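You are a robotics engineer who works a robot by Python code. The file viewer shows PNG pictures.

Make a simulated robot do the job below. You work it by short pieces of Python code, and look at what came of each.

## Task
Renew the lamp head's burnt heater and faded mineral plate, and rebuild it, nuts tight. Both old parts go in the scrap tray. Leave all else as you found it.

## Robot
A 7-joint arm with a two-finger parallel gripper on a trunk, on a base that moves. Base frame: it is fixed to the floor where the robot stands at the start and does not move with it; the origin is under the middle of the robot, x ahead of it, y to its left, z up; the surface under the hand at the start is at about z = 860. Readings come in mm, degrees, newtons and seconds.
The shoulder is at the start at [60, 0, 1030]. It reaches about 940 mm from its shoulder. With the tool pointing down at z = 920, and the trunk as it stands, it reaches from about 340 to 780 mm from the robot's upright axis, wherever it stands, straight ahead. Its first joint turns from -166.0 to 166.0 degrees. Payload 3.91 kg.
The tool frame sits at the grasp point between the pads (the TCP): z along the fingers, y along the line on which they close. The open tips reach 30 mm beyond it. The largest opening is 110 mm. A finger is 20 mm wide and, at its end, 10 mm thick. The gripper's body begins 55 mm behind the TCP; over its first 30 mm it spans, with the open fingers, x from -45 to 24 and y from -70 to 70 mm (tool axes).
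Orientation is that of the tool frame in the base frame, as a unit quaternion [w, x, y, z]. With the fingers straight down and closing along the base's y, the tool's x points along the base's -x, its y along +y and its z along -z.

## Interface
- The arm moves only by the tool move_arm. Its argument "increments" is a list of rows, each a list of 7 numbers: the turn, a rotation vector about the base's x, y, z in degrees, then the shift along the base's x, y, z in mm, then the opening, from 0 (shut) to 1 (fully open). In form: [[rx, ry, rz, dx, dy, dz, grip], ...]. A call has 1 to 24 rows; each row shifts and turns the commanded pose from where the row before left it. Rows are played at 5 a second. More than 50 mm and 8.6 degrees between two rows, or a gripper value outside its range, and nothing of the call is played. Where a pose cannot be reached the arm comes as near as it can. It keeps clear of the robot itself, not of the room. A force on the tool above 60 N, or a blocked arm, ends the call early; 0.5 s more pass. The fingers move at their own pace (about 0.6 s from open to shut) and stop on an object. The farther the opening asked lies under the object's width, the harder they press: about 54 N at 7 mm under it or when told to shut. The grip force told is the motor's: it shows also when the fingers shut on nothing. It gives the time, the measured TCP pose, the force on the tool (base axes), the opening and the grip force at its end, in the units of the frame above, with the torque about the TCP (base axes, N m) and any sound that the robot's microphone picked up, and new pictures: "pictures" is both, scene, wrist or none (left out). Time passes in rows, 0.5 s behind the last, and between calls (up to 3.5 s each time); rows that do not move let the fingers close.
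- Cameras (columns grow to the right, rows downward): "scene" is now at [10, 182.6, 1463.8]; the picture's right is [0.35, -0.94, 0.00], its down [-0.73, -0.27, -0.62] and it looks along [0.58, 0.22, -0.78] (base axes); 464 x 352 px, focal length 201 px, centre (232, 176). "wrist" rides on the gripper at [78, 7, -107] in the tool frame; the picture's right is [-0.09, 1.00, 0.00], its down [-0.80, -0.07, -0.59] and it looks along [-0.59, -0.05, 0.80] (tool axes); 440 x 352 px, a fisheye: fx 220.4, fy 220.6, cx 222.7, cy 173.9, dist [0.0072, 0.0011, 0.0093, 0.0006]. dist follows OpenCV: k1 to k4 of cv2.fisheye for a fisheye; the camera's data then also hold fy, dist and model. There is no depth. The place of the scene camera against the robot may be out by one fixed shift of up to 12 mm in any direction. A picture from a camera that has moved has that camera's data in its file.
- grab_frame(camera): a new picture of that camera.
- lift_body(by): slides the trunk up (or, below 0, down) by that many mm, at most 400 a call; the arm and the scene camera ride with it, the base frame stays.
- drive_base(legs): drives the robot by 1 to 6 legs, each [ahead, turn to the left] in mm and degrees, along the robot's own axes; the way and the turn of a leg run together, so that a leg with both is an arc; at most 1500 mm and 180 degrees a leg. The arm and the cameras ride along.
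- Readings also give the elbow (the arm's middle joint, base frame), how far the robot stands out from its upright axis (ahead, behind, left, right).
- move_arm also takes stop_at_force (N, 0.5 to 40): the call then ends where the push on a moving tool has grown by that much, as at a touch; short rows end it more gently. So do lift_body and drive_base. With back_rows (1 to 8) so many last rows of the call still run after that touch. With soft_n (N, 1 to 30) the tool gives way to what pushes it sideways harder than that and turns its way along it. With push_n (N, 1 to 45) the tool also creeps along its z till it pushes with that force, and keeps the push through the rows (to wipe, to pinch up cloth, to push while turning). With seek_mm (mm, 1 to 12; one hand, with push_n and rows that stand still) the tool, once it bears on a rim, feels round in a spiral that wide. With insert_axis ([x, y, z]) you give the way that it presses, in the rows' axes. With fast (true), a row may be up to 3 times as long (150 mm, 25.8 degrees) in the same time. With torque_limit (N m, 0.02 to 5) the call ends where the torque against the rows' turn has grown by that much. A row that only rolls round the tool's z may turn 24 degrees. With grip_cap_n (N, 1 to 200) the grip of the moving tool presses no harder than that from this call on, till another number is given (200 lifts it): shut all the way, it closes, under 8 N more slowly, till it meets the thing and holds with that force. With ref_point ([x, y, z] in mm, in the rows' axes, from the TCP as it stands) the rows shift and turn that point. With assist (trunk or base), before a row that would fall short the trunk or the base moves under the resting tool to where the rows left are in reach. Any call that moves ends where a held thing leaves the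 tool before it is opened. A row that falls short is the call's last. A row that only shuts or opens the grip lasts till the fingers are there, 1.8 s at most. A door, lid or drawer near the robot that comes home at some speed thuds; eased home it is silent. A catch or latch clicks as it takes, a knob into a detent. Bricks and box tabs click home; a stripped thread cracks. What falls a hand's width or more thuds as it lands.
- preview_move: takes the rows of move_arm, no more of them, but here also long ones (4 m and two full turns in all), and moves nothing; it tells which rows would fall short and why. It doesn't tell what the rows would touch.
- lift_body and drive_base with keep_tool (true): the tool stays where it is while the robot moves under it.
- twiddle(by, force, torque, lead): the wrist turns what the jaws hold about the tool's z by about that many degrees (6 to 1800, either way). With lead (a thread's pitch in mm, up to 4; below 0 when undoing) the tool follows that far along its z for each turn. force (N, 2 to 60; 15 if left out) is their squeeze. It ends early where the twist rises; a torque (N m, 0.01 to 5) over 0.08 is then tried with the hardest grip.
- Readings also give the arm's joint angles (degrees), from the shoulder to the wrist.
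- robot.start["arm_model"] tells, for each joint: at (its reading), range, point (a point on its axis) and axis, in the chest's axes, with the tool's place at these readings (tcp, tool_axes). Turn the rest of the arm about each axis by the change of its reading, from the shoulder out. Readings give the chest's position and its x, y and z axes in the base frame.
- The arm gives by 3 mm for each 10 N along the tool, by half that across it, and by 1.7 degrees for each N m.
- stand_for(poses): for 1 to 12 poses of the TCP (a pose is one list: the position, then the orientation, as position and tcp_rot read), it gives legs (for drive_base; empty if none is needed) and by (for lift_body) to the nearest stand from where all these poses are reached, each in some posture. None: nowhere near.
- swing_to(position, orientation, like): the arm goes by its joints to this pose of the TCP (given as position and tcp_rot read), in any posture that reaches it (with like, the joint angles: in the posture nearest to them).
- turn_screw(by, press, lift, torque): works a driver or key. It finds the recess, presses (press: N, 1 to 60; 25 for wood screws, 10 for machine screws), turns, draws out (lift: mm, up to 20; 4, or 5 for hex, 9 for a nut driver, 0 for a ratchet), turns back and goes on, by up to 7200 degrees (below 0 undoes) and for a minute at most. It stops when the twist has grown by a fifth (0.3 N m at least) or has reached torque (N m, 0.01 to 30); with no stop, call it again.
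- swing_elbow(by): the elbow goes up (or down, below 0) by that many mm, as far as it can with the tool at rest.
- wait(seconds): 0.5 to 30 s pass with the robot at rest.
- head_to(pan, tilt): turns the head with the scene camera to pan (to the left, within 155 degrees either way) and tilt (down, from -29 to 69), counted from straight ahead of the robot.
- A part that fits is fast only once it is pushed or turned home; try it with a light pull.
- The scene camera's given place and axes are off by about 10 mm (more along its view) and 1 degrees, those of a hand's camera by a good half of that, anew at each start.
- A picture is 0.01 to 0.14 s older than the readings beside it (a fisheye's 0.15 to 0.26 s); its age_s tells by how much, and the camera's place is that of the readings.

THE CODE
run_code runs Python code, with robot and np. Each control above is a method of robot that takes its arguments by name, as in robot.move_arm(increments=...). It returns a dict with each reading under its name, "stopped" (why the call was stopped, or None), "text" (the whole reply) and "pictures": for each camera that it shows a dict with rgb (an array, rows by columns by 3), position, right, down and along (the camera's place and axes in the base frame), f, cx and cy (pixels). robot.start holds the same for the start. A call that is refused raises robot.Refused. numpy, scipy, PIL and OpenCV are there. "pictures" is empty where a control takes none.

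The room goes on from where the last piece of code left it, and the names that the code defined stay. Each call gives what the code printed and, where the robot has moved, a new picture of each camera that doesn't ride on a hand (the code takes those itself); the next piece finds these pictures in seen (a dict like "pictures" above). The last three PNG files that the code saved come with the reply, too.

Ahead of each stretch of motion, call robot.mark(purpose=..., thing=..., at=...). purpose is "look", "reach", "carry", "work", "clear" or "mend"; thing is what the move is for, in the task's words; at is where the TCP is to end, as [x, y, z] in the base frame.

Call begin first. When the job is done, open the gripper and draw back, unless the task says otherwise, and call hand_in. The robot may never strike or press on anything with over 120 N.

Request:
begin()

```text
The code runs in /workdir/runs/start0.
clock: 0.0
position: [359.5, 409.4, 1123.7]
tcp_rot: [0.0, 0.0, 1.0, 0.0]
force: [0.3, 0.8, -0.4]
ft_torque: [-0.01, -0.02, 0.02]
gripper_width: 110.1
grasp_force: 0.2
joint angles: [-34.4, 20.5, 26.1, 85.0, -9.1, 76.6, 61.2]
elbow: [186.4, 106.4, 1374.5]
trunk travel left (down, up): [-475.0, 135.0]
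robot x, y, heading: [2.1, 2.7, 0.1]
stands out: [413.0, 250.0, 480.0, 258.0]
chest position: [-1.1, -0.2, 1029.4]
chest axes: [[1.0, 0.0, 0.0], [0.0, 1.0, -0.0002], [0.0, 0.0002, 1.0]]
head pan, tilt: [20.5, 51.6]
at 0 s; pictures: scene
```

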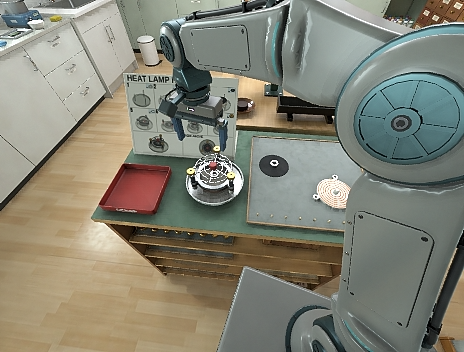

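```python
from PIL import Image
import pprint
print({k:v for k,v in robot.start.items() if k not in('pictures','text')})
def save(p,name,s=3,box=None):
    im=Image.fromarray(p['rgb'])
    if box: im=im.crop(box)
    im=im.resize((int(im.width*s),int(im.height*s)),Image.LANCZOS); im.save(name)
r=robot.grab_frame(camera='scene'); print(r.keys()); 
ps=r['pictures']['scene']; print({k:v for k,v in ps.items() if k!='rgb'})
r=robot.grab_frame(camera='wrist'); pw=r['pictures']['wrist']; print({k:v for k,v in pw.items() if k!='rgb'})
save(ps,'s.png',5,(80,60,360,260)); save(pw,'w.png',3)
```

```text
{'stopped': None, 'clock': 0.0, 'position': [359.5, 409.4, 1123.7], 'tcp_rot': [0.0, 0.0, 1.0, 0.0], 'force': [0.3, 0.8, -0.4], 'ft_torque': [-0.01, -0.02, 0.02], 'gripper_width': 110.1, 'grasp_force': 0.2, 'joint angles': [-34.4, 20.5, 26.1, 85.0, -9.1, 76.6, 61.2], 'elbow': [186.4, 106.4, 1374.5], 'trunk travel left (down, up)': [-475.0, 135.0], 'robot x, y, heading': [2.1, 2.7, 0.1], 'stands out': [413.0, 250.0, 480.0, 258.0], 'chest position': [-1.1, -0.2, 1029.4], 'chest axes': [[1.0, 0.0, 0.0], [0.0, 1.0, -0.0002], [0.0, 0.0002, 1.0]], 'head pan, tilt': [20.5, 51.6], 'arm_model': {'at': [-34.41, 20.45, 26.08, 85.04, -9.1, 76.56, 61.19], 'range': [[-164.0, 164.0], [-84.0, 118.0], [-147.0, 147.0], [2.0, 147.0], [-164.0, 164.0], [-115.0, 115.0], [-172.0, 172.0]], 'point': [[60.0, -0.2, -159.9], [60.0, -0.2, 0.1], [92.8, 22.3, 106.9], [186.4, 106.4, 344.3], [248.3, 206.6, 354.7], [360.0, 409.4, 299.6], [360.0, 409.5, 229.6]], 'axis': [[0.0, 0.0002, -1.0], [-0.5651, 0.8251, 0.0002], [0.2883, 0.1973, 0.937], [-0.8474, 0.5083, 0.1537], [0.4692, 0.8522, -0.2315], [-0.876, 0.4822, -0.0001], [0.0006, 0.0008, -1.0]], 'slides': [False, False, False, False, False, False, False], 'tcp': [360.1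, 409.6, 94.6], 'tool_axes': [[-1.0, 0.0004, -0.0006], [0.0004, 1.0, 0.0008], [0.0006, 0.0008, -1.0]]}}
dict_keys(['stopped', 'text', 'taken', 'pictures'])
{'position': array([  10. ,  182.6, 1463.8]), 'right': array([ 3.499e-01, -9.368e-01,  2.000e-04]), 'down': array([-0.7337, -0.2742, -0.6217]), 'along': array([ 0.5824,  0.2174, -0.7833]), 'f': 201.1, 'cx': 232.0, 'cy': 176.0, 'age_s': 0.023}
{'position': array([ 282.4,  417.6, 1230.6]), 'right': array([0.0873, 0.9962, 0.    ]), 'down': array([ 0.8006, -0.0702,  0.5951]), 'along': array([ 0.5928, -0.0518, -0.8037]), 'f': 220.4, 'cx': 222.7, 'cy': 173.9, 'fy': 220.6, 'dist': array([0.0072, 0.0011, 0.0093, 0.0006]), 'model': 'fisheye', 'age_s': 0.174}
at 0 s; pictures: s.png, w.png
```

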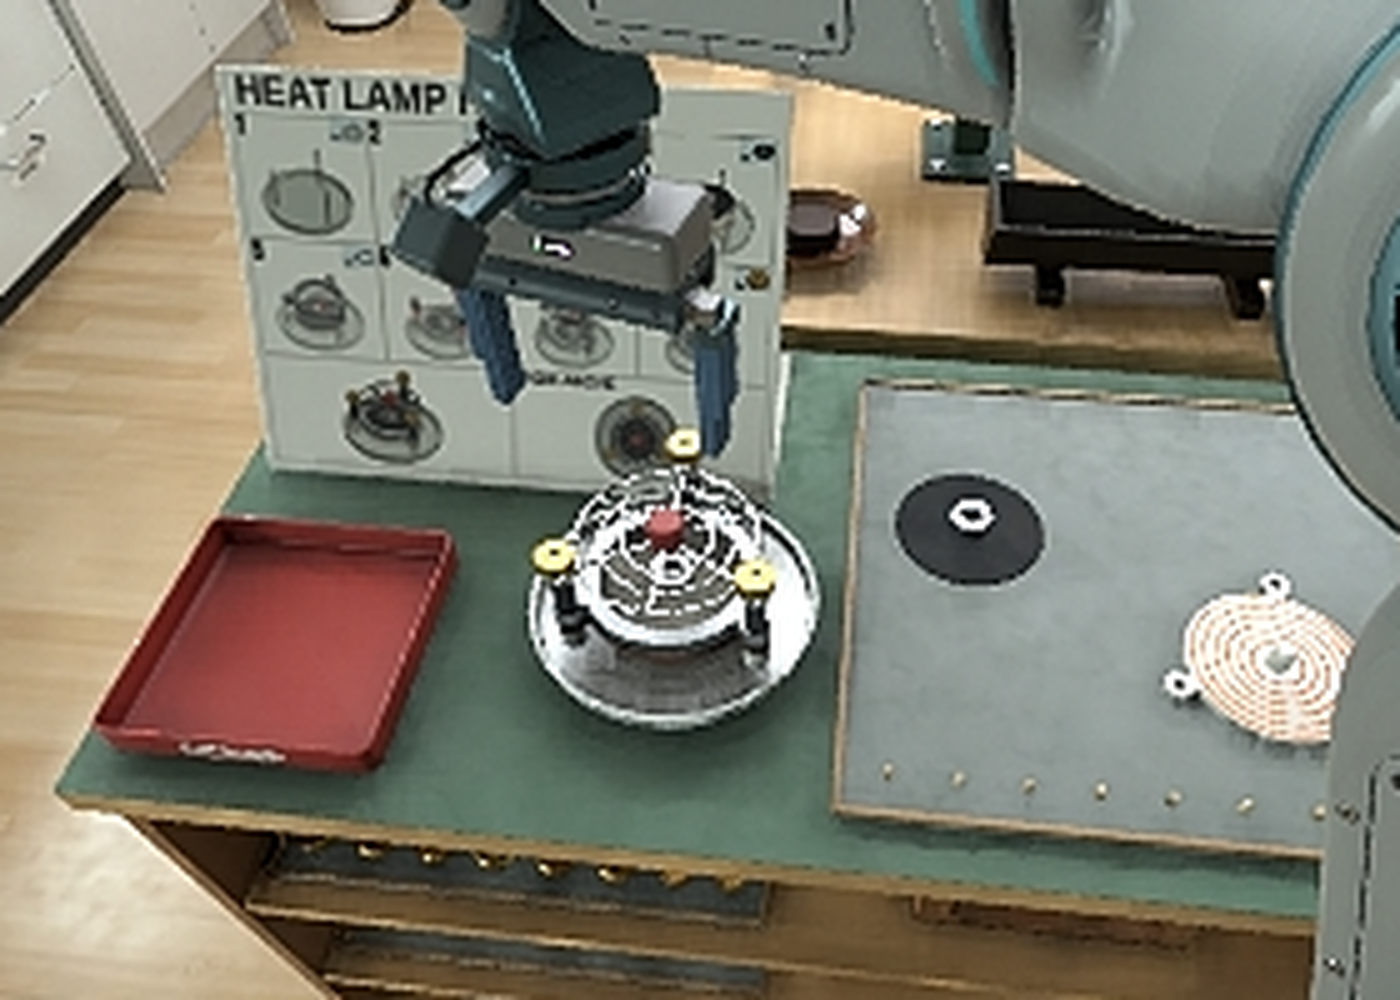

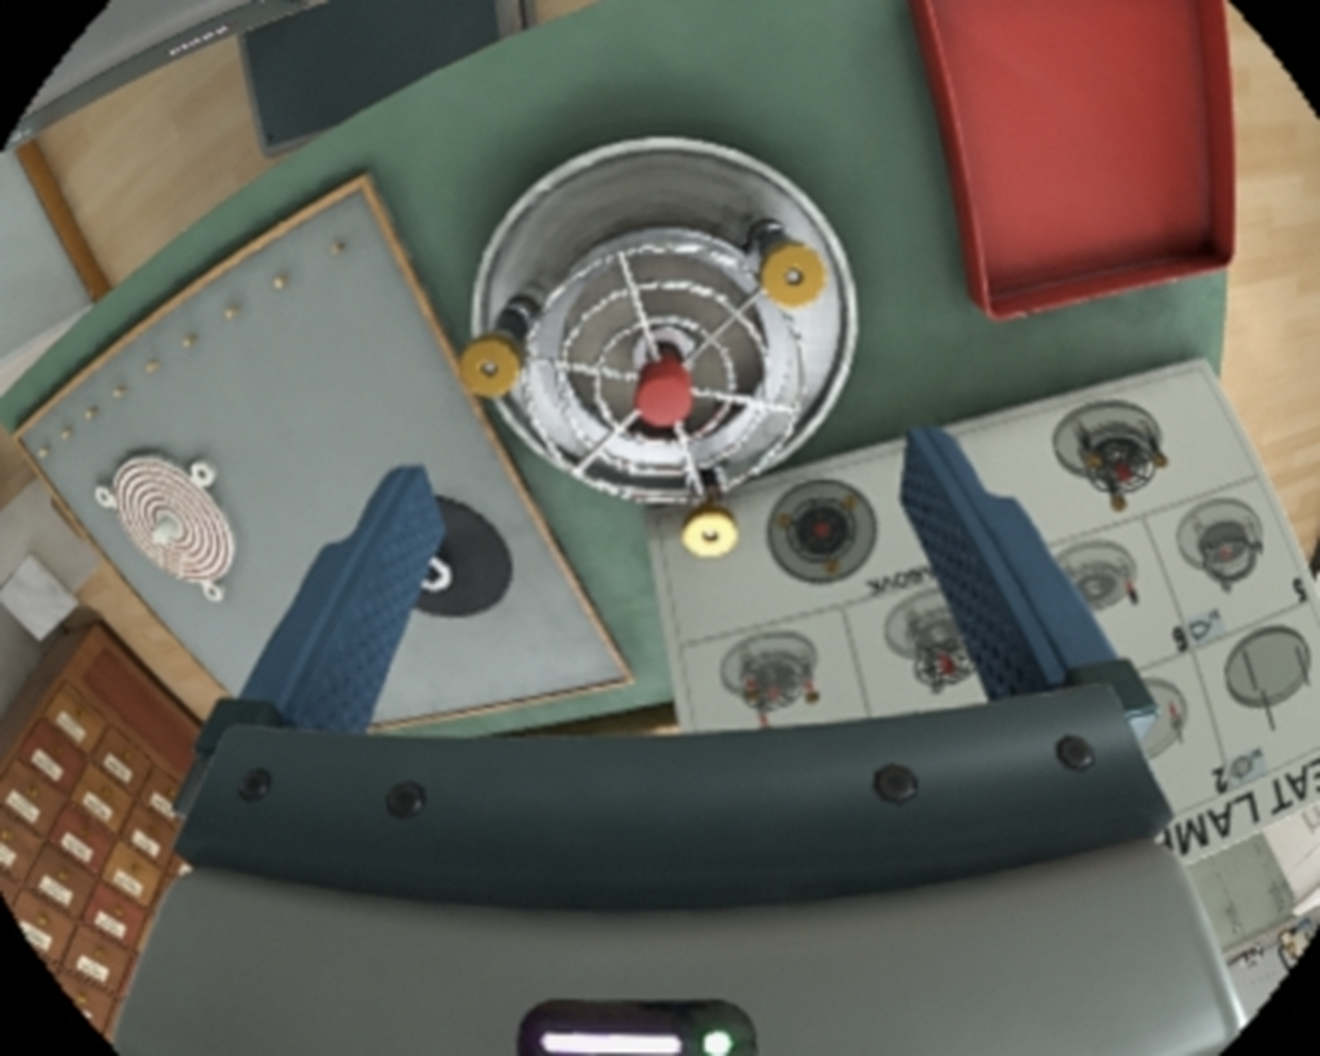

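```python
import cv2
from scipy.spatial.transform import Rotation as Rot
def grab(cam,n=4):
    L=[robot.grab_frame(camera=cam)['pictures'][cam] for _ in range(n)]
    p=dict(L[-1]); p['rgb']=np.clip(np.mean([l['rgb'].astype(float) for l in L],0)+.5,0,255).astype(np.uint8); return p
def proj(p,X):
    X=np.asarray(X,float); d=X-p['position']
    x=d@p['right'];y=d@p['down'];z=d@p['along']
    if p.get('model')=='fisheye':
        r=np.hypot(x,y)+1e-9; th=np.arctan2(r,z); k=p['dist']
        td=th*(1+k[0]*th**2+k[1]*th**4+k[2]*th**6+k[3]*th**8)
        return np.stack([p['cx']+p['f']*td*x/r,p['cy']+p['fy']*td*y/r],-1)
    return np.stack([p['cx']+p['f']*x/z,p['cy']+p['f']*y/z],-1)
def ray(p,u,v):
    if p.get('model')=='fisheye':
        a=(u-p['cx'])/p['f'];b=(v-p['cy'])/p['fy'];td=np.hypot(a,b)+1e-12;k=p['dist'];th=td
        for _ in range(30): th=td/(1+k[0]*th**2+k[1]*th**4+k[2]*th**6+k[3]*th**8)
        d=np.sin(th)*(a*p['right']+b*p['down'])/td+np.cos(th)*p['along']
    else: d=(u-p['cx'])/p['f']*p['right']+(v-p['cy'])/p['f']*p['down']+p['along']
    return d/np.linalg.norm(d)
def atz(p,u,v,z):
    d=ray(p,u,v); return p['position']+d*(z-p['position'][2])/d[2]
def tri(obs):
    A=np.zeros((3,3));b=np.zeros(3)
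    for p,u,v in obs:
        d=ray(p,u,v);M=np.eye(3)-np.outer(d,d);A+=M;b+=M@p['position']
    X=np.linalg.solve(A,b)
    return X,[np.round(proj(p,X)-[u,v],1) for p,u,v in obs]
def virt(p,target,fov=40,size=1000,up=(0,0,1)):
    a=np.array(target,float)-p['position'];a/=np.linalg.norm(a)
    r=np.cross(a,up);r/=np.linalg.norm(r);d=np.cross(a,r)
    f=size/2/np.tan(np.radians(fov/2))
    u,v=np.meshgrid(np.arange(size)-size/2,np.arange(size)-size/2)
    X=p['position']+100*(a+u[...,None]/f*r+v[...,None]/f*d)
    m=proj(p,X).astype(np.float32)
    return cv2.remap(p['rgb'],m[...,0],m[...,1],cv2.INTER_CUBIC)
def ortho(p,c,z,half=100,s=5,grid=None):
    # top view: up=+x, left=+y
    n=int(2*half*s); j,i=np.meshgrid(np.arange(n),np.arange(n))
    X=np.stack([c[0]+half-i/s,c[1]+half-j/s,np.full(i.shape,float(z))],-1)
    m=proj(p,X).astype(np.float32)
    im=cv2.remap(p['rgb'],m[...,0],m[...,1],cv2.INTER_CUBIC)
    if grid:
        for x in np.arange(np.ceil((c[0]-half)/grid)*grid,c[0]+half,grid):
            ii=int((c[0]+half-x)*s); cv2.line(im,(0,ii),(14,ii),(0,255,255),1); cv2.putText(im,str(int(x)),(16,ii+4),0,.45,(0,255,255),1)
            for y in np.arange(np.ceil((c[1]-half)/grid)*grid,c[1]+half,grid):
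                cv2.drawMarker(im,(int((c[1]+half-y)*s),ii),(0,255,255),0,5,1)
        for y in np.arange(np.ceil((c[1]-half)/grid)*grid,c[1]+half,grid):
            jj=int((c[1]+half-y)*s); cv2.line(im,(jj,0),(jj,14),(0,255,255),1); cv2.putText(im,str(int(y)),(jj-14,28),0,.45,(0,255,255),1)
    return im
def sv(im,name): Image.fromarray(im).save(name)
S0=grab('scene',8);W0=grab('wrist',8)
sv(ortho(W0,(420,300),860,350,1.7,50),'a.png'); sv(ortho(S0,(420,300),860,350,1.7,50),'b.png')
sv(virt(W0,(540,520,950),70,1100),'c.png')
for nm,(s,w) in dict(n1=((683,443),(710,534)),n2=((552,555),(793,276)),n3=((755,576),(490,367)),k=((666,519),(664,398))).items():
    print(nm,tri([(S0,80+s[0]/5-.4,60+s[1]/5-.4),(W0,w[0]/3-.33,w[1]/3-.33)]))
```

```text
n1 (array([489.75678304, 421.30825693, 957.64437116]), [array([ 0.4, -0.6]), array([ 0.4, -1.6])])
n2 (array([361.49723836, 463.27825281, 953.30066192]), [array([-0.3,  0.1]), array([-0.5,  0.6])])
n3 (array([387.51378683, 328.00578091, 960.77463278]), [array([ 0.1, -0.1]), array([ 0.1, -0.3])])
k (array([414.20099911, 403.43013918, 957.07407553]), [array([-0.2,  0.2]), array([-0.2,  0.5])])
at 0 s; pictures: a.png, b.png, c.png
```

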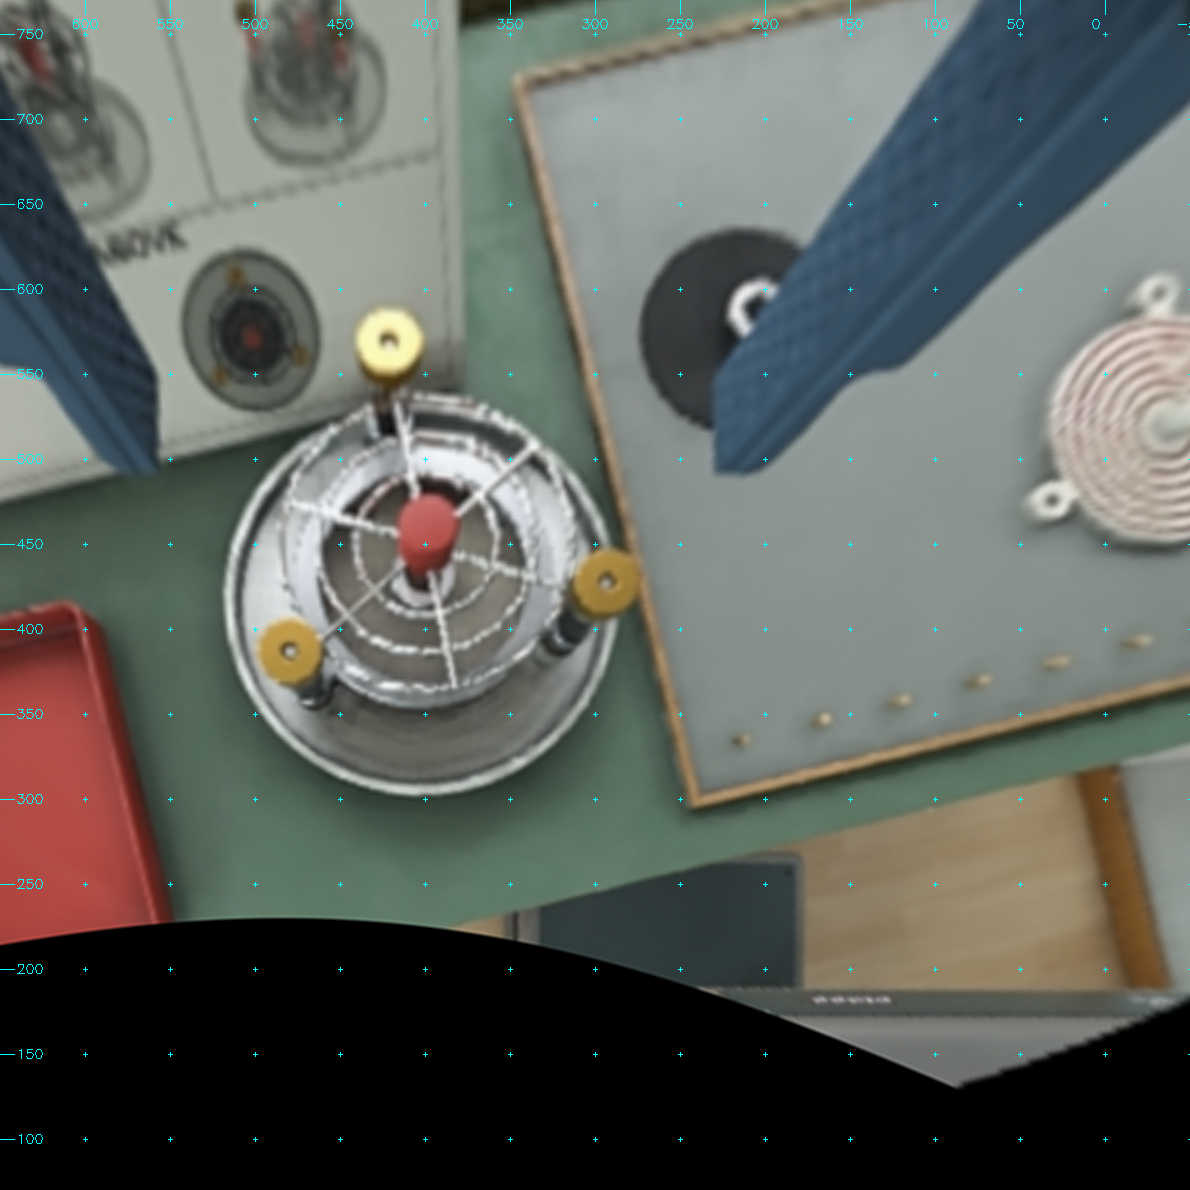

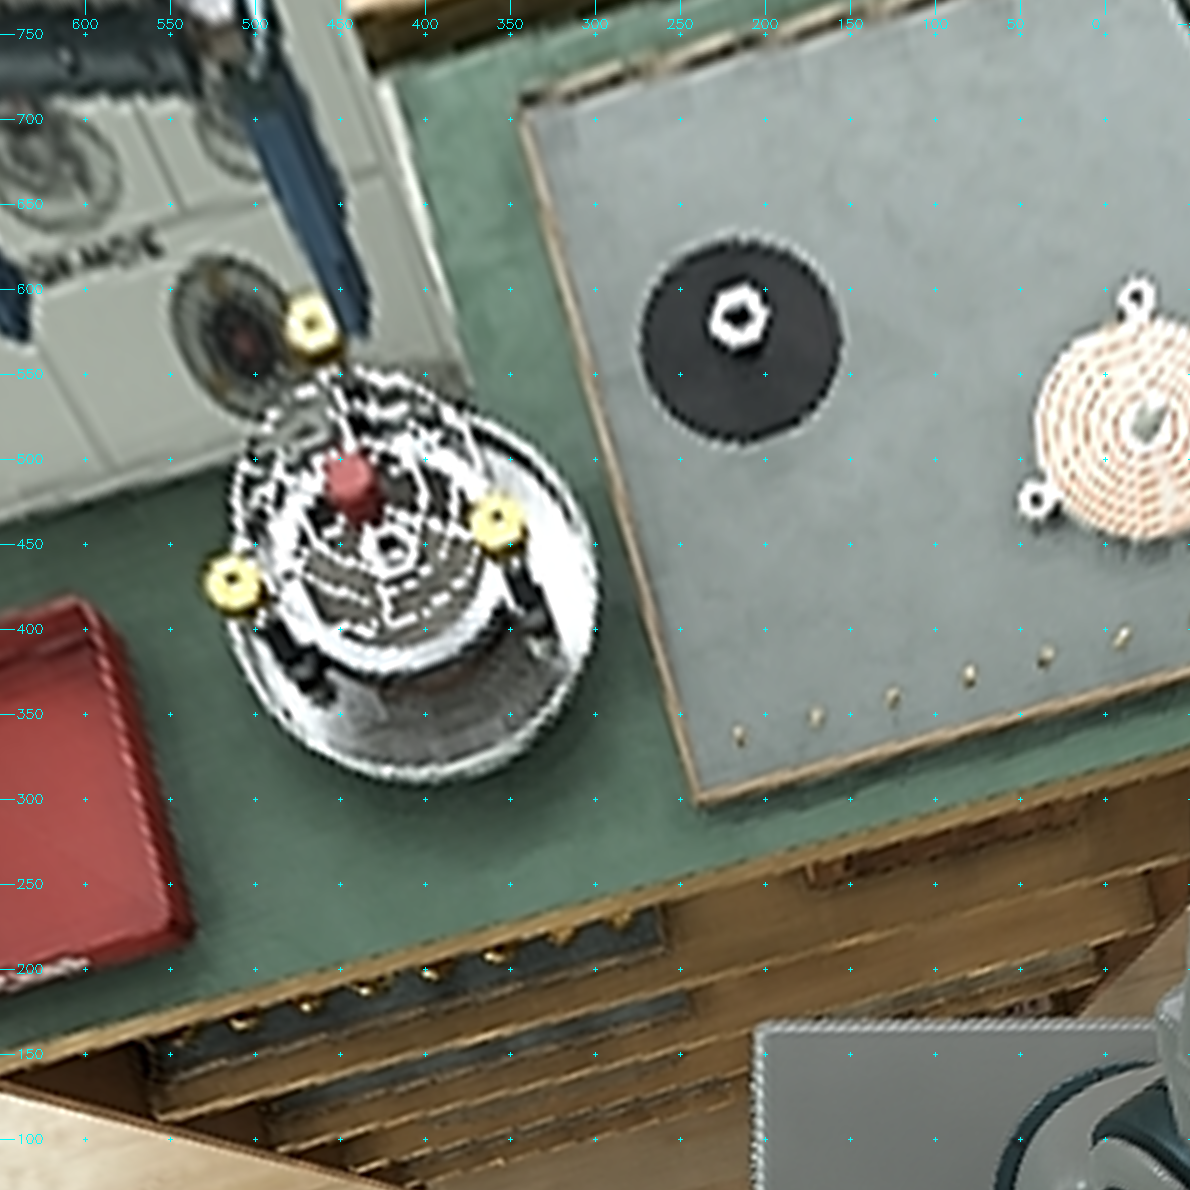

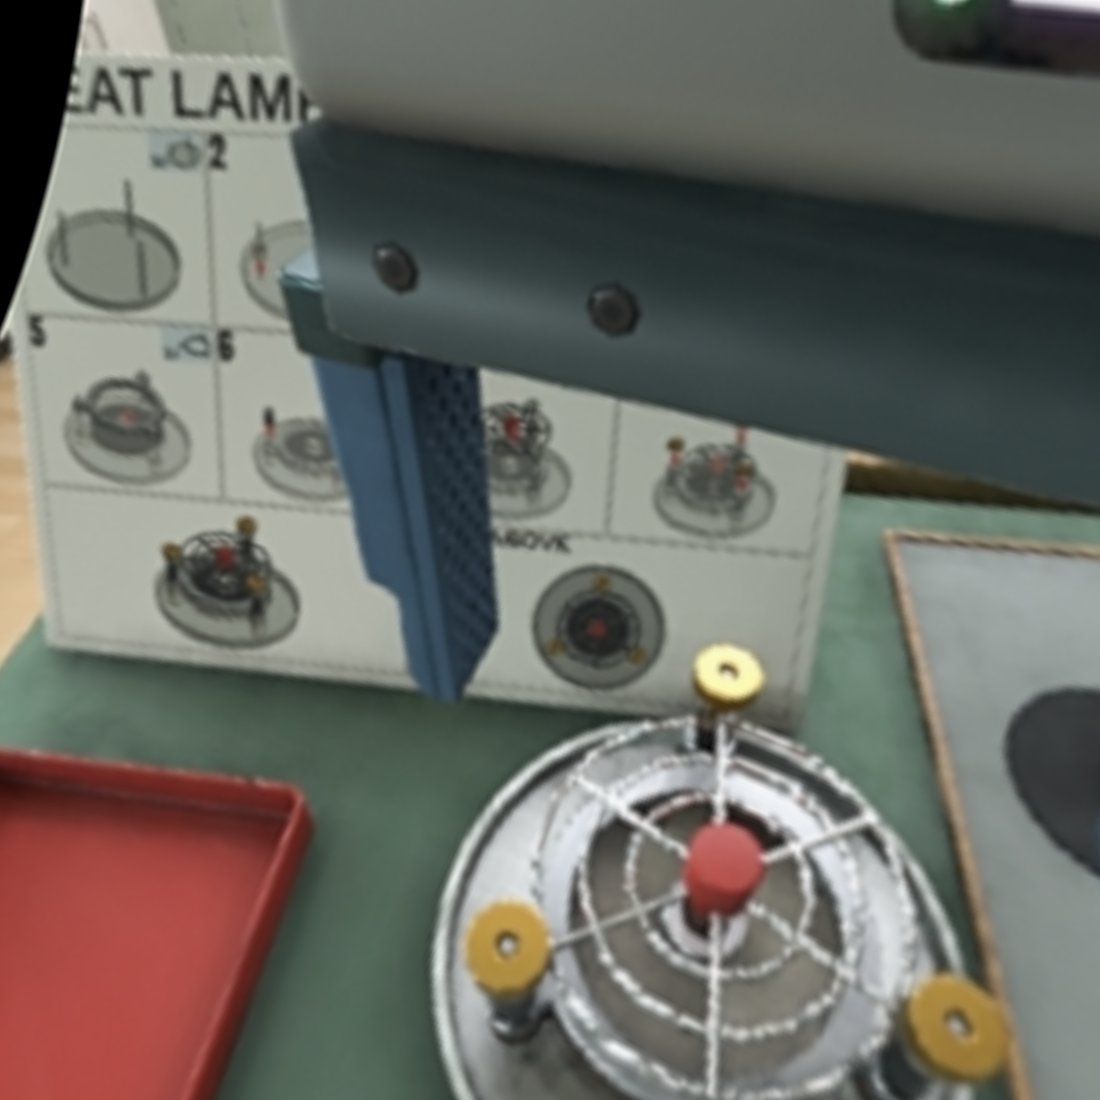

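```python
sv(ortho(W0,(500,50),865,300,2,50),'a.png'); sv(ortho(S0,(400,600),865,250,2.2,50),'b.png')
save(S0,'c.png',9,(170,130,260,215))
def toolR(q): return Rot.from_quat([q[1],q[2],q[3],q[0]]).as_matrix()
R0=toolR(robot.start['tcp_rot']);P0=np.array(robot.start['position'])
for y in(-65,-55,55,65):
    for x in (-10,10):
        print(x,y,proj(W0,P0+R0@[x,y,30])*3+1)
print(R0.T@(W0['position']-P0),R0.T@W0['right'],R0.T@W0['down'],R0.T@W0['along'])
# poster corners
def S(u,v): return (S0,80+u/5-.4,60+v/5-.4)
def W(u,v): return (W0,u/3-.33,v/3-.33)
print(tri([S(272,470),W(1205,360)]))
print(tri([S(775,495),W(645,505)]))
print(tri([S(836,812),W(367,175)]))
print(tri([S(862,382),W(632,683)]))
print(tri([S(888,771),W(339,246)]))
print(tri([S(1245,803),W(120,392)]))
print(tri([S(453,532),W(993,314)]))
print(tri([S(215,520),W(1232,262)]))
```

```text
-10 -65 [420.33428017 497.54739874]
10 -65 [398.17933599 431.27759033]
-10 -55 [454.95267156 494.43285725]
10 -55 [434.37487217 426.78488686]
-10 55 [885.72440367 462.63382873]
10 55 [892.60518661 390.40921482]
-10 65 [922.77945456 460.49912677]
10 65 [931.82248169 389.04950354]
[  77.1    8.2 -106.9] [-0.0873  0.9962  0.    ] [-0.8006 -0.0702 -0.5951] [-0.5928 -0.0518  0.8037]
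(array([444.60229387, 807.02660261, 843.09842969]), [array([-1.5, -1.5]), array([-3.2, -1.7])])
(array([550.69607754, 375.78643165, 851.0136522 ]), [array([-0.7,  0.9]), array([-0.6,  2. ])])
(array([297.92592184, 240.18440477, 854.71888919]), [array([-0.5,  0.4]), array([-0.5,  1. ])])
(array([715.03704425, 347.22562362, 861.79323074]), [array([ 0.2, -1.2]), array([-0.2, -2.2])])
(array([334.88212985, 215.67813604, 862.41927527]), [array([-0.3,  0.3]), array([-0.3,  0.7])])
(array([390.68556775,  -6.61144373, 869.63211383]), [array([ 0., -0.]), array([ 0., -0.])])
(array([410.08102678, 596.16639848, 872.86611659]), [array([-1.6, -0.1]), array([-2.9,  1. ])])
(array([359.45301661, 780.68273523, 874.41716095]), [array([-1.4, -1.2]), array([-3. , -1.3])])
at 0 s; pictures: a.png, b.png, c.png
```

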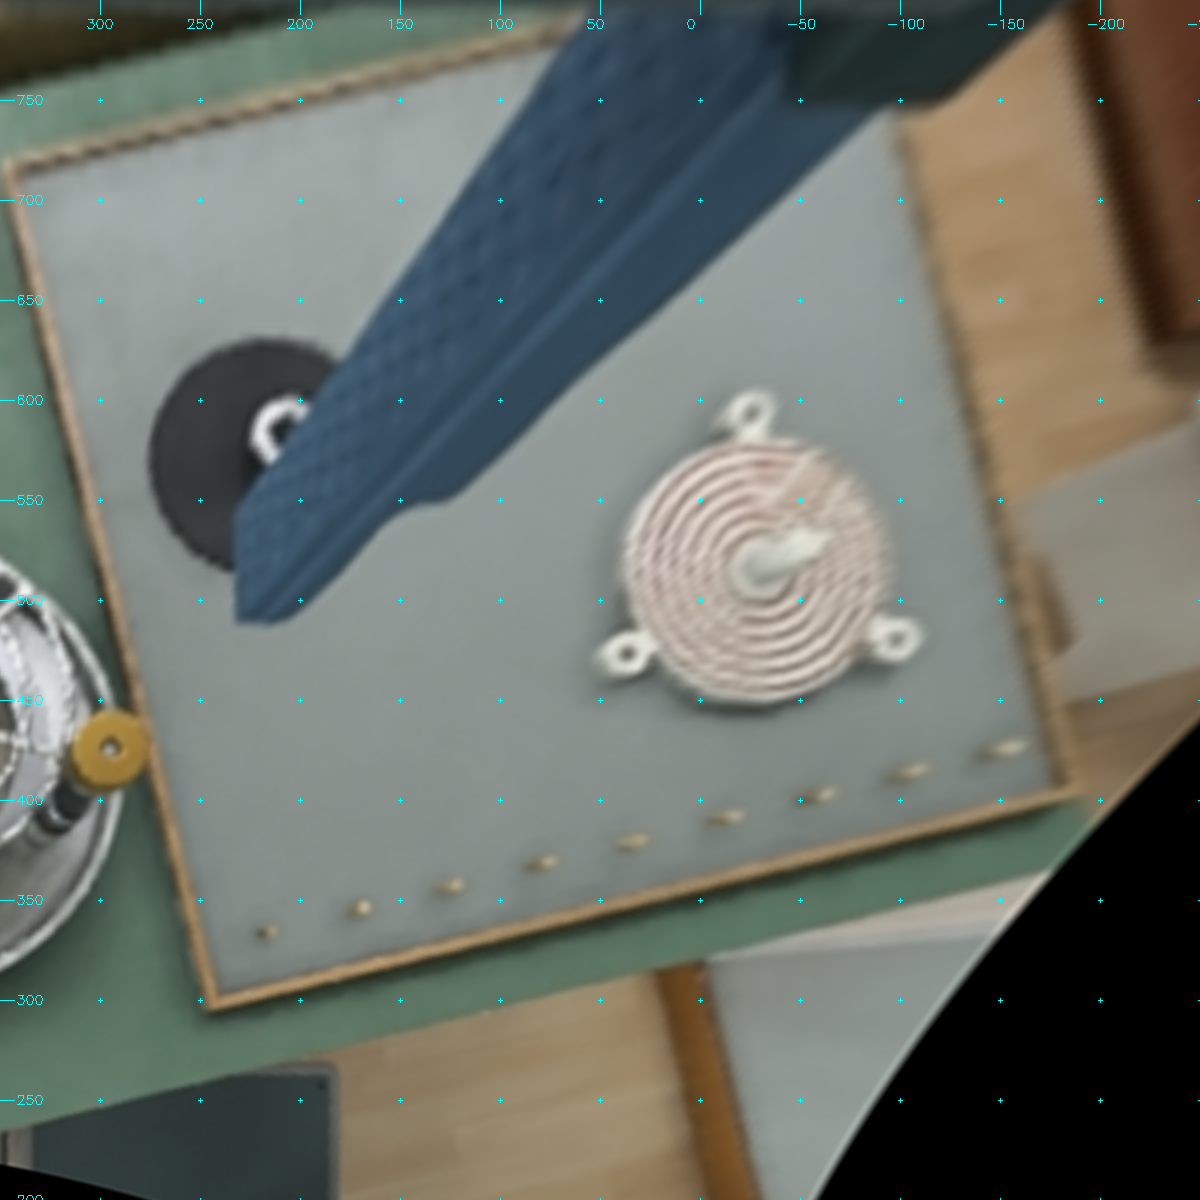

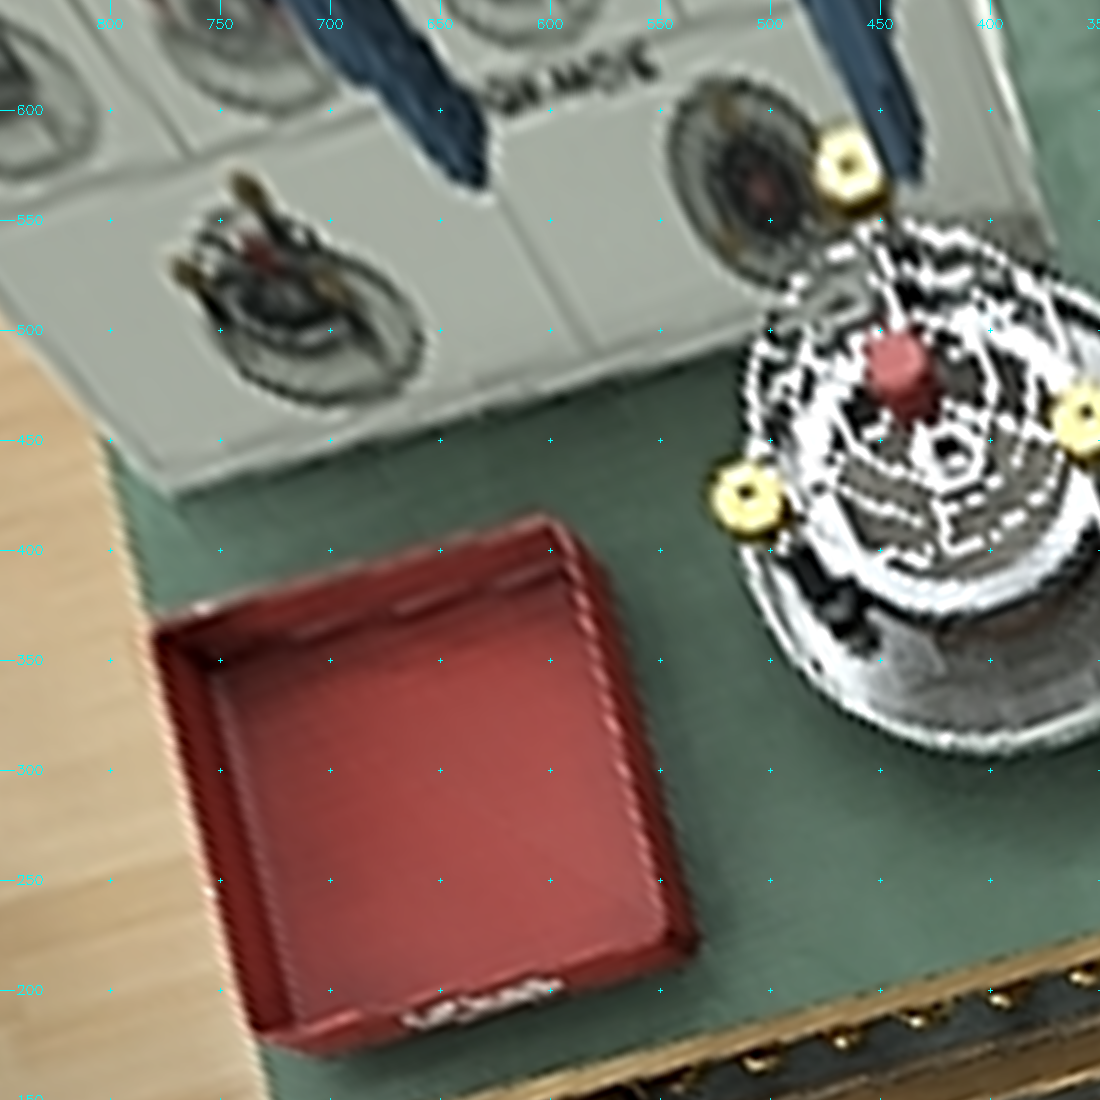

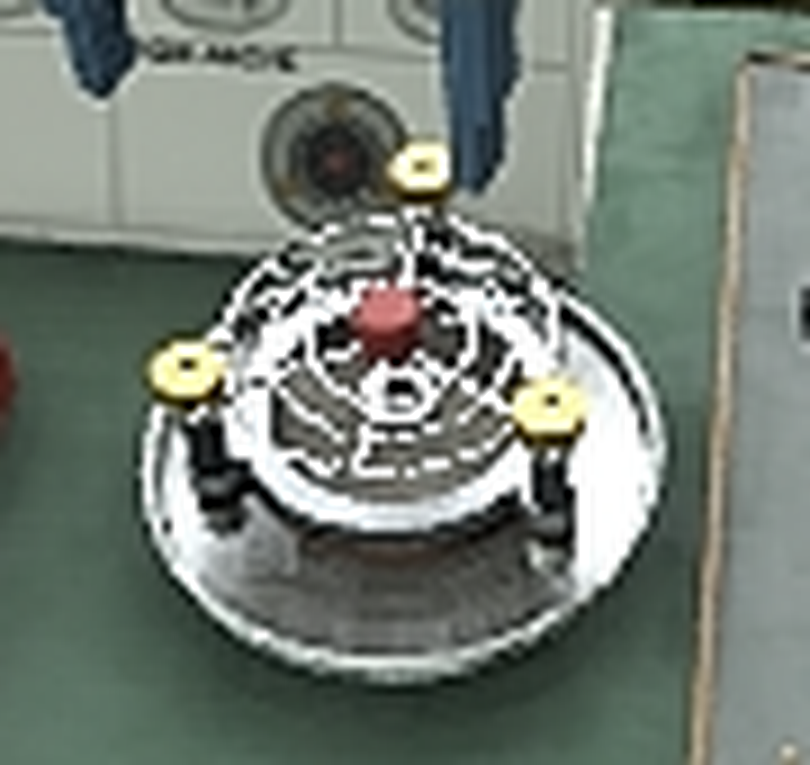

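```python
print('2',tri([S(373,133),W(1220,778)]))
print('5',tri([S(258,252),W(1300,590)]))
print('abv',tri([S(635,438),W(821,530)]))
print('fin',tri([S(392,400),W(1122,470)]))
n=np.array([0.9715,0.237,0])
for o in ([S(373,133),W(1220,778)],[S(258,252),W(1300,590)],[S(635,438),W(821,530)],[S(775,495),W(645,505)],[S(272,470),W(1205,360)]):
    X=tri(o)[0];print(X@n,X[2])
RD=toolR([0,0,1,0])
def Ryaw(y): return Rot.from_euler('z',y,degrees=True).as_matrix()@RD
def yaw_of(R):
    M=R@RD.T; return np.degrees(np.arctan2(M[1,0],M[0,0]))
ST={'r':robot.start,'g':1.0}
LOG=[]
def upd(r):
    if 'position' in r: ST['r']=r
    LOG.append({k:v for k,v in r.items() if k!='pictures'}); return r
def pos(): return np.array(ST['r']['position'],float)
def rot(): return toolR(ST['r']['tcp_rot'])
def show(r=None):
    r=r or ST['r']; R=toolR(r['tcp_rot'])
    print('t',r['clock'],'p',r['position'],'yaw %.1f'%yaw_of(R),'zt',np.round(R[:,2],3),'F',r['force'],'T',r['ft_torque'],'w',r['gripper_width'],'gf',r['grasp_force'],'j',r['joint angles'],'stop',r['stopped'])
def plan(pts,yaw=None,g=None,step=35,dstep=7.5,R=None,rspan=(0,1),gspan=(0,1),blend=25,nmin=2,dyaw=None):
    P=[pos()]+[np.array(p,float) for p in pts]
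    # round the corners
    Q=[P[0]]
    for i in range(1,len(P)-1):
        a=P[i-1]-P[i];b=P[i+1]-P[i];la=np.linalg.norm(a);lb=np.linalg.norm(b)
        if la<1e-6 or lb<1e-6: continue
        A=P[i]+a/la*min(blend,la/2);B=P[i]+b/lb*min(blend,lb/2)
        for t in np.linspace(0,1,9): Q.append((1-t)**2*A+2*t*(1-t)*P[i]+t*t*B)
    Q.append(P[-1]);Q=np.array(Q)
    s=np.r_[0,np.cumsum(np.linalg.norm(np.diff(Q,axis=0),axis=1)+1e-9)]
    R0=rot()
    if dyaw is not None: yaw=yaw_of(R0)+dyaw
    R1=R if R is not None else (Ryaw(yaw) if yaw is not None else R0)
    if dyaw is None: dyaw=(yaw_of(R1)-yaw_of(R0)+180)%360-180
    Rz=lambda a:Rot.from_euler('z',a,degrees=True)
    res=(Rot.from_matrix(R0).inv()*Rz(-dyaw)*Rot.from_matrix(R1)).as_rotvec()
    g0=ST['g'];g1=g0 if g is None else g
    for n in range(nmin,80):
        t=np.linspace(0,1,n+1); e=0.5*t+0.5*(3*t*t-2*t**3)
        X=np.stack([np.interp(e*s[-1],s,Q[:,k]) for k in range(3)],1)
        fr=np.clip((e-rspan[0])/(rspan[1]-rspan[0]),0,1);fg=np.clip((e-gspan[0])/(gspan[1]-gspan[0]),0,1)
        Rs=[Rz(dyaw*f)*Rot.from_matrix(R0)*Rot.from_rotvec(res*f) for f in fr]
        rows=[list((Rs[i+1]*Rs[i].inv()).as_rotvec(degrees=True))+list(X[i+1]-X[i])+[g0+(g1-g0)*fg[i+1]] for i in range(n)]
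        a=np.array(rows)
        if np.linalg.norm(a[:,3:6],axis=1).max()<=step and np.linalg.norm(a[:,:3],axis=1).max()<=dstep: break
    return [[float(round(v,4)) for v in r] for r in rows]
def run(rows,quiet=False,**kw):
    for i in range(0,len(rows),24):
        r=upd(robot.move_arm(increments=rows[i:i+24],**kw)); ST['g']=rows[i:i+24][-1][6]
        if r['stopped']: break
    if not quiet: show(r)
    ex=[k for k in r if k not in robot.start and k not in('pictures',)]
    if ex and not quiet: print({k:r[k] for k in ex})
    return r
def go(pts,yaw=None,g=None,kw={},**k): return run(plan(pts,yaw,g,**k),**kw)
VW={}
def wpic(name,n=4):
    p=grab('wrist',n);p['P']=pos();p['R']=rot();p['w']=ST['r']['gripper_width'];VW[name]=p;return p
W0['P']=P0;W0['R']=R0;W0['w']=110.1;VW['W0']=W0
rows=plan([(372,300,1040)],71,0.6)
print(len(rows),robot.preview_move(increments=rows)['text'])
```

```text
2 (array([ 533.57886272,  656.57338406, 1122.26627912]), [array([ 0.1, -0. ]), array([ 0.3, -0.3])])
5 (array([ 488.98574226,  751.24254044, 1044.03980577]), [array([ 0.4, -1.7]), array([-0.3, -3.9])])
abv (array([552.78031952, 497.23355032, 880.94898561]), [array([ 0.3, -0.4]), array([ 0.3, -1. ])])
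fin (array([510.54278884, 709.59922828, 894.18661211]), [array([-1.2, -0.8]), array([-2.5, -0.6])])
673.9797571557261 1122.266279120612
653.0941306901058 1044.0398057654172
654.8704318441817 880.9489856061513
624.0626236277745 851.0136522045937
623.1964333187113 843.0984296876934
12 every row is in reach
at 0 s; pictures: scene
```

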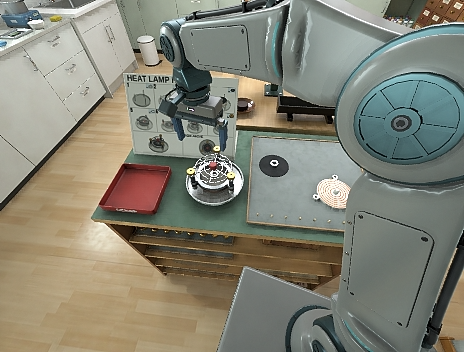

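```python
robot.mark(purpose='reach',thing='first nut',at=[387,328,1050])
r=go([(387,328,1050)],71,0.5)
print(r['text'])
p=wpic('W1');save(p,'w.png',3)
S1=grab('scene',8);save(S1,'s.png',7,(110,60,280,220))
```

```text
t 2.9 p [386.6, 329.7, 1050.6] yaw 70.8 zt [-0.002  0.003 -1.   ] F [0.7, 0.1, 0.5] T [0.02, -0.03, 0.03] w 55.3 gf 0.1 j [-15.9, 18.1, 35.6, 102.6, -11.5, 63.0, -15.4] stop None
{"joints allow a turn about the tool's z of": [200.0, -200.0]}
clock: 2.9
position: [386.6, 329.7, 1050.6]
tcp_rot: [0.0, -0.579, 0.815, 0.002]
force: [0.7, 0.1, 0.5]
ft_torque: [0.02, -0.03, 0.03]
gripper_width: 55.3
grasp_force: 0.1
joint angles: [-15.9, 18.1, 35.6, 102.6, -11.5, 63.0, -15.4]
elbow: [194.5, 62.6, 1382.7]
joints allow a turn about the tool's z of: [200.0, -200.0]
trunk travel left (down, up): [-475.0, 135.0]
robot x, y, heading: [2.1, 2.7, 0.1]
stands out: [449.0, 250.0, 385.0, 258.0]
chest position: [-1.1, -0.1, 1029.4]
chest axes: [[1.0, 0.0, 0.0], [0.0, 1.0, -0.0003], [0.0, 0.0003, 1.0]]
head pan, tilt: [20.5, 51.6]
at 3 s; pictures: scene, w.png, s.png
```

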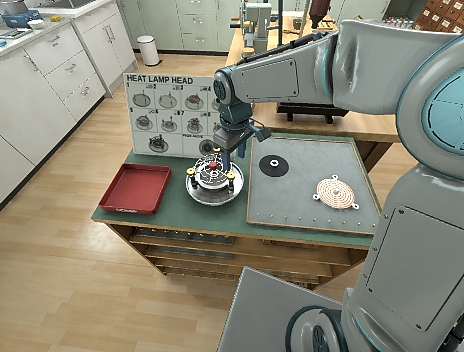

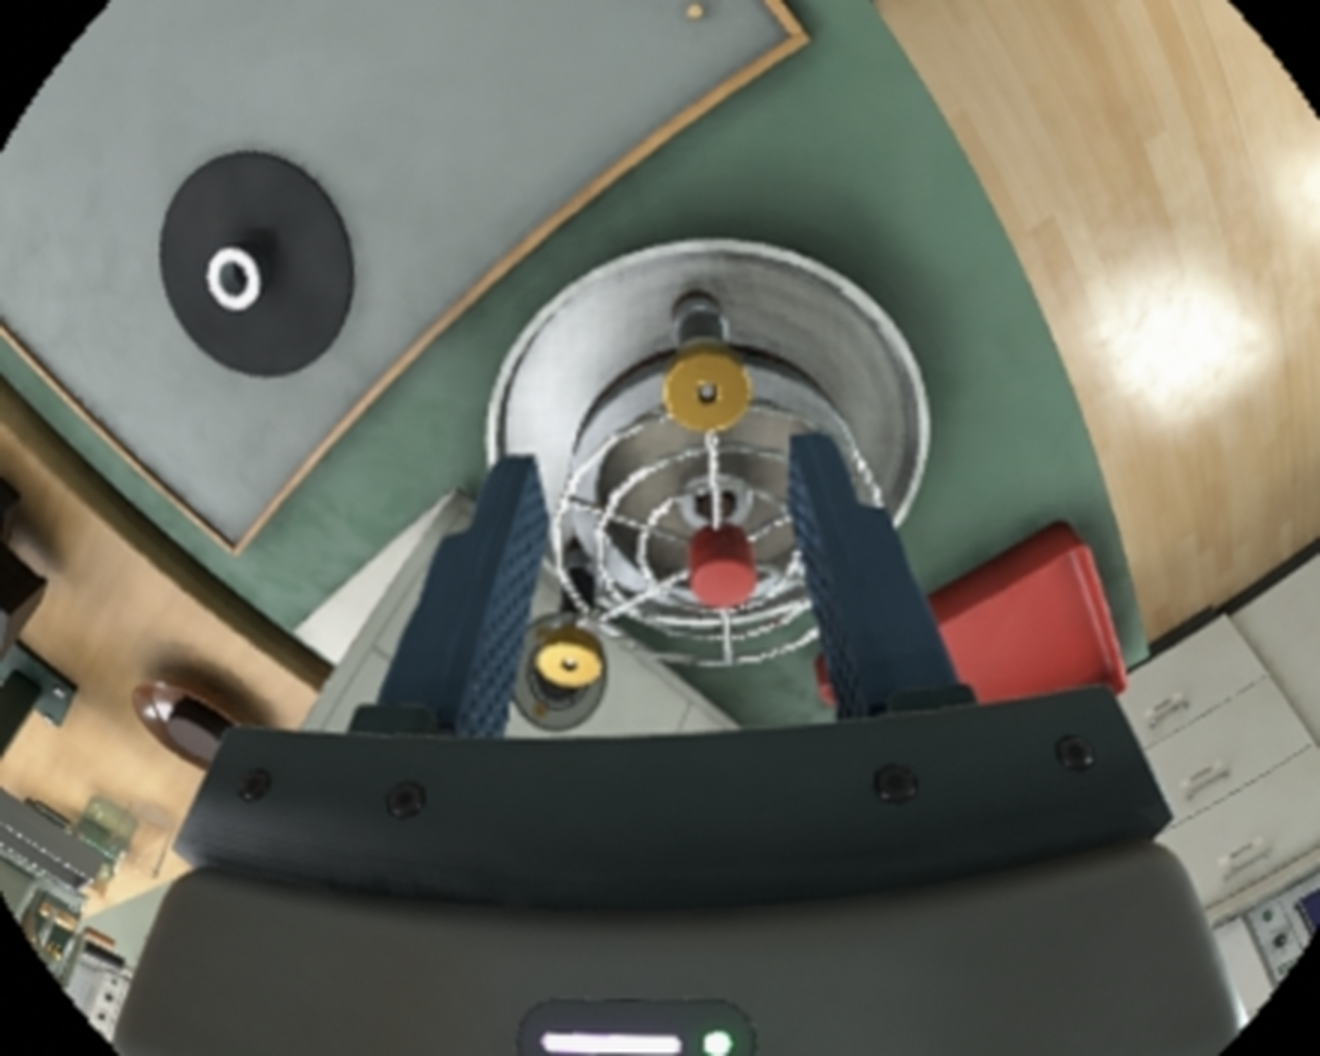

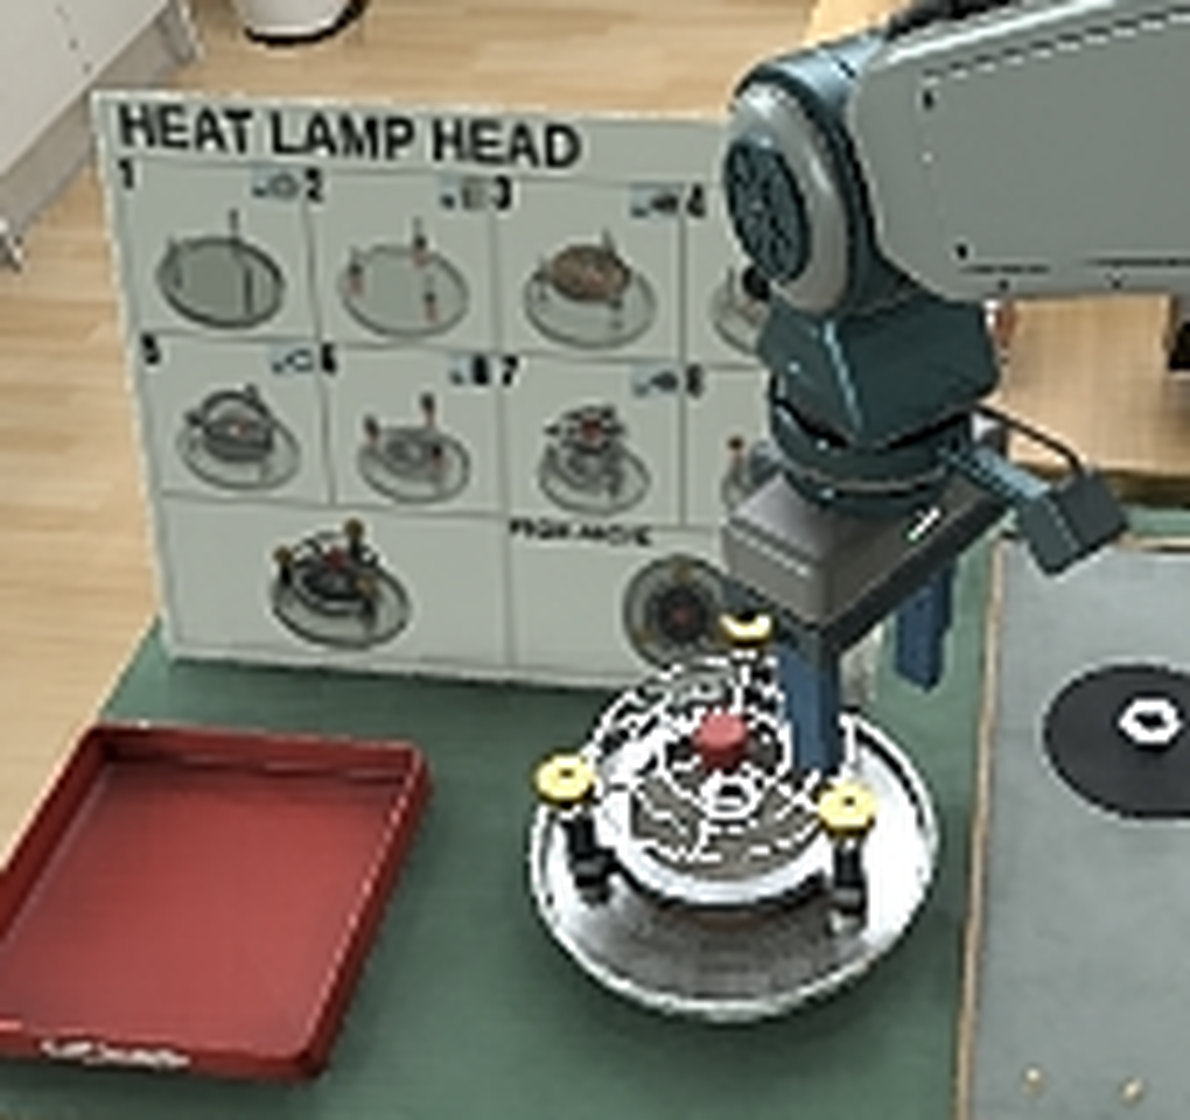

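```python
def zoom(p,u,v,h=40,s=12,marks=None):
    # grid-labelled crop, pixel-centre coordinates
    n=2*h*s; j,i=np.meshgrid(np.arange(n),np.arange(n))
    im=cv2.remap(p['rgb'],(u-h+j/s).astype(np.float32),(v-h+i/s).astype(np.float32),cv2.INTER_CUBIC)
    st=10 if h>12 else 5
    for a in range(int(np.ceil((u-h)/st))*st,int(u+h),st):
        x=int((a-u+h)*s);cv2.line(im,(x,0),(x,8),(0,255,255),1);cv2.putText(im,str(a),(x-12,20),0,.4,(0,255,255),1)
    for a in range(int(np.ceil((v-h)/st))*st,int(v+h),st):
        y=int((a-v+h)*s);cv2.line(im,(0,y),(8,y),(0,255,255),1);cv2.putText(im,str(a),(10,y+4),0,.4,(0,255,255),1)
    if marks is not None:
        for m in np.array(marks).reshape(-1,2):
            cv2.circle(im,(int(round((m[0]-u+h)*s)),int(round((m[1]-v+h)*s))),1,(255,0,255),-1)
    return im
W1=VW['W1']
sv(zoom(W1,236,150,65,9),'a.png')
sv(np.vstack([np.hstack([zoom(W0,137,163,20,14),zoom(W0,310,152,20,14)]),np.hstack([zoom(W1,172,160,20,14),zoom(W1,270,154,20,14)])]),'b.png')
def Wp(p,u,v): return (p,u/3-.33,v/3-.33)
for nm,a,b in [('n3',(490,367),(707,389)),('n1',(710,534),(569,662)),('knob',(664,398),(724,580)),('c1',(367,175),(808,40)),('c2',(634,684),(235,555)),('peg',(339,246),(695,11))]:
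    print(nm,tri([Wp(W0,*a),Wp(W1,*b)]))
```

```text
n3 (array([377.7131011 , 335.68188399, 985.05168355]), [array([-0.2, -0.5]), array([-0.6,  0.6])])
n1 (array([470.61124029, 420.21322127, 985.05509405]), [array([-0.1, -0.6]), array([-0.5,  0.5])])
knob (array([399.65677359, 405.08990726, 984.53281569]), [array([-0.1, -0.5]), array([-0.4,  0.4])])
c1 (array([295.11279506, 255.95060092, 885.31495964]), [array([-0. , -0.1]), array([-0.1,  0.1])])
c2 (array([692.28872207, 353.32902002, 886.6483405 ]), [array([ 0. , -0.8]), array([-0.8,  0.7])])
peg (array([330.44893668, 229.89336004, 886.50496577]), [array([0.1, 0. ]), array([ 0.1, -0. ])])
at 3 s; pictures: a.png, b.png
```

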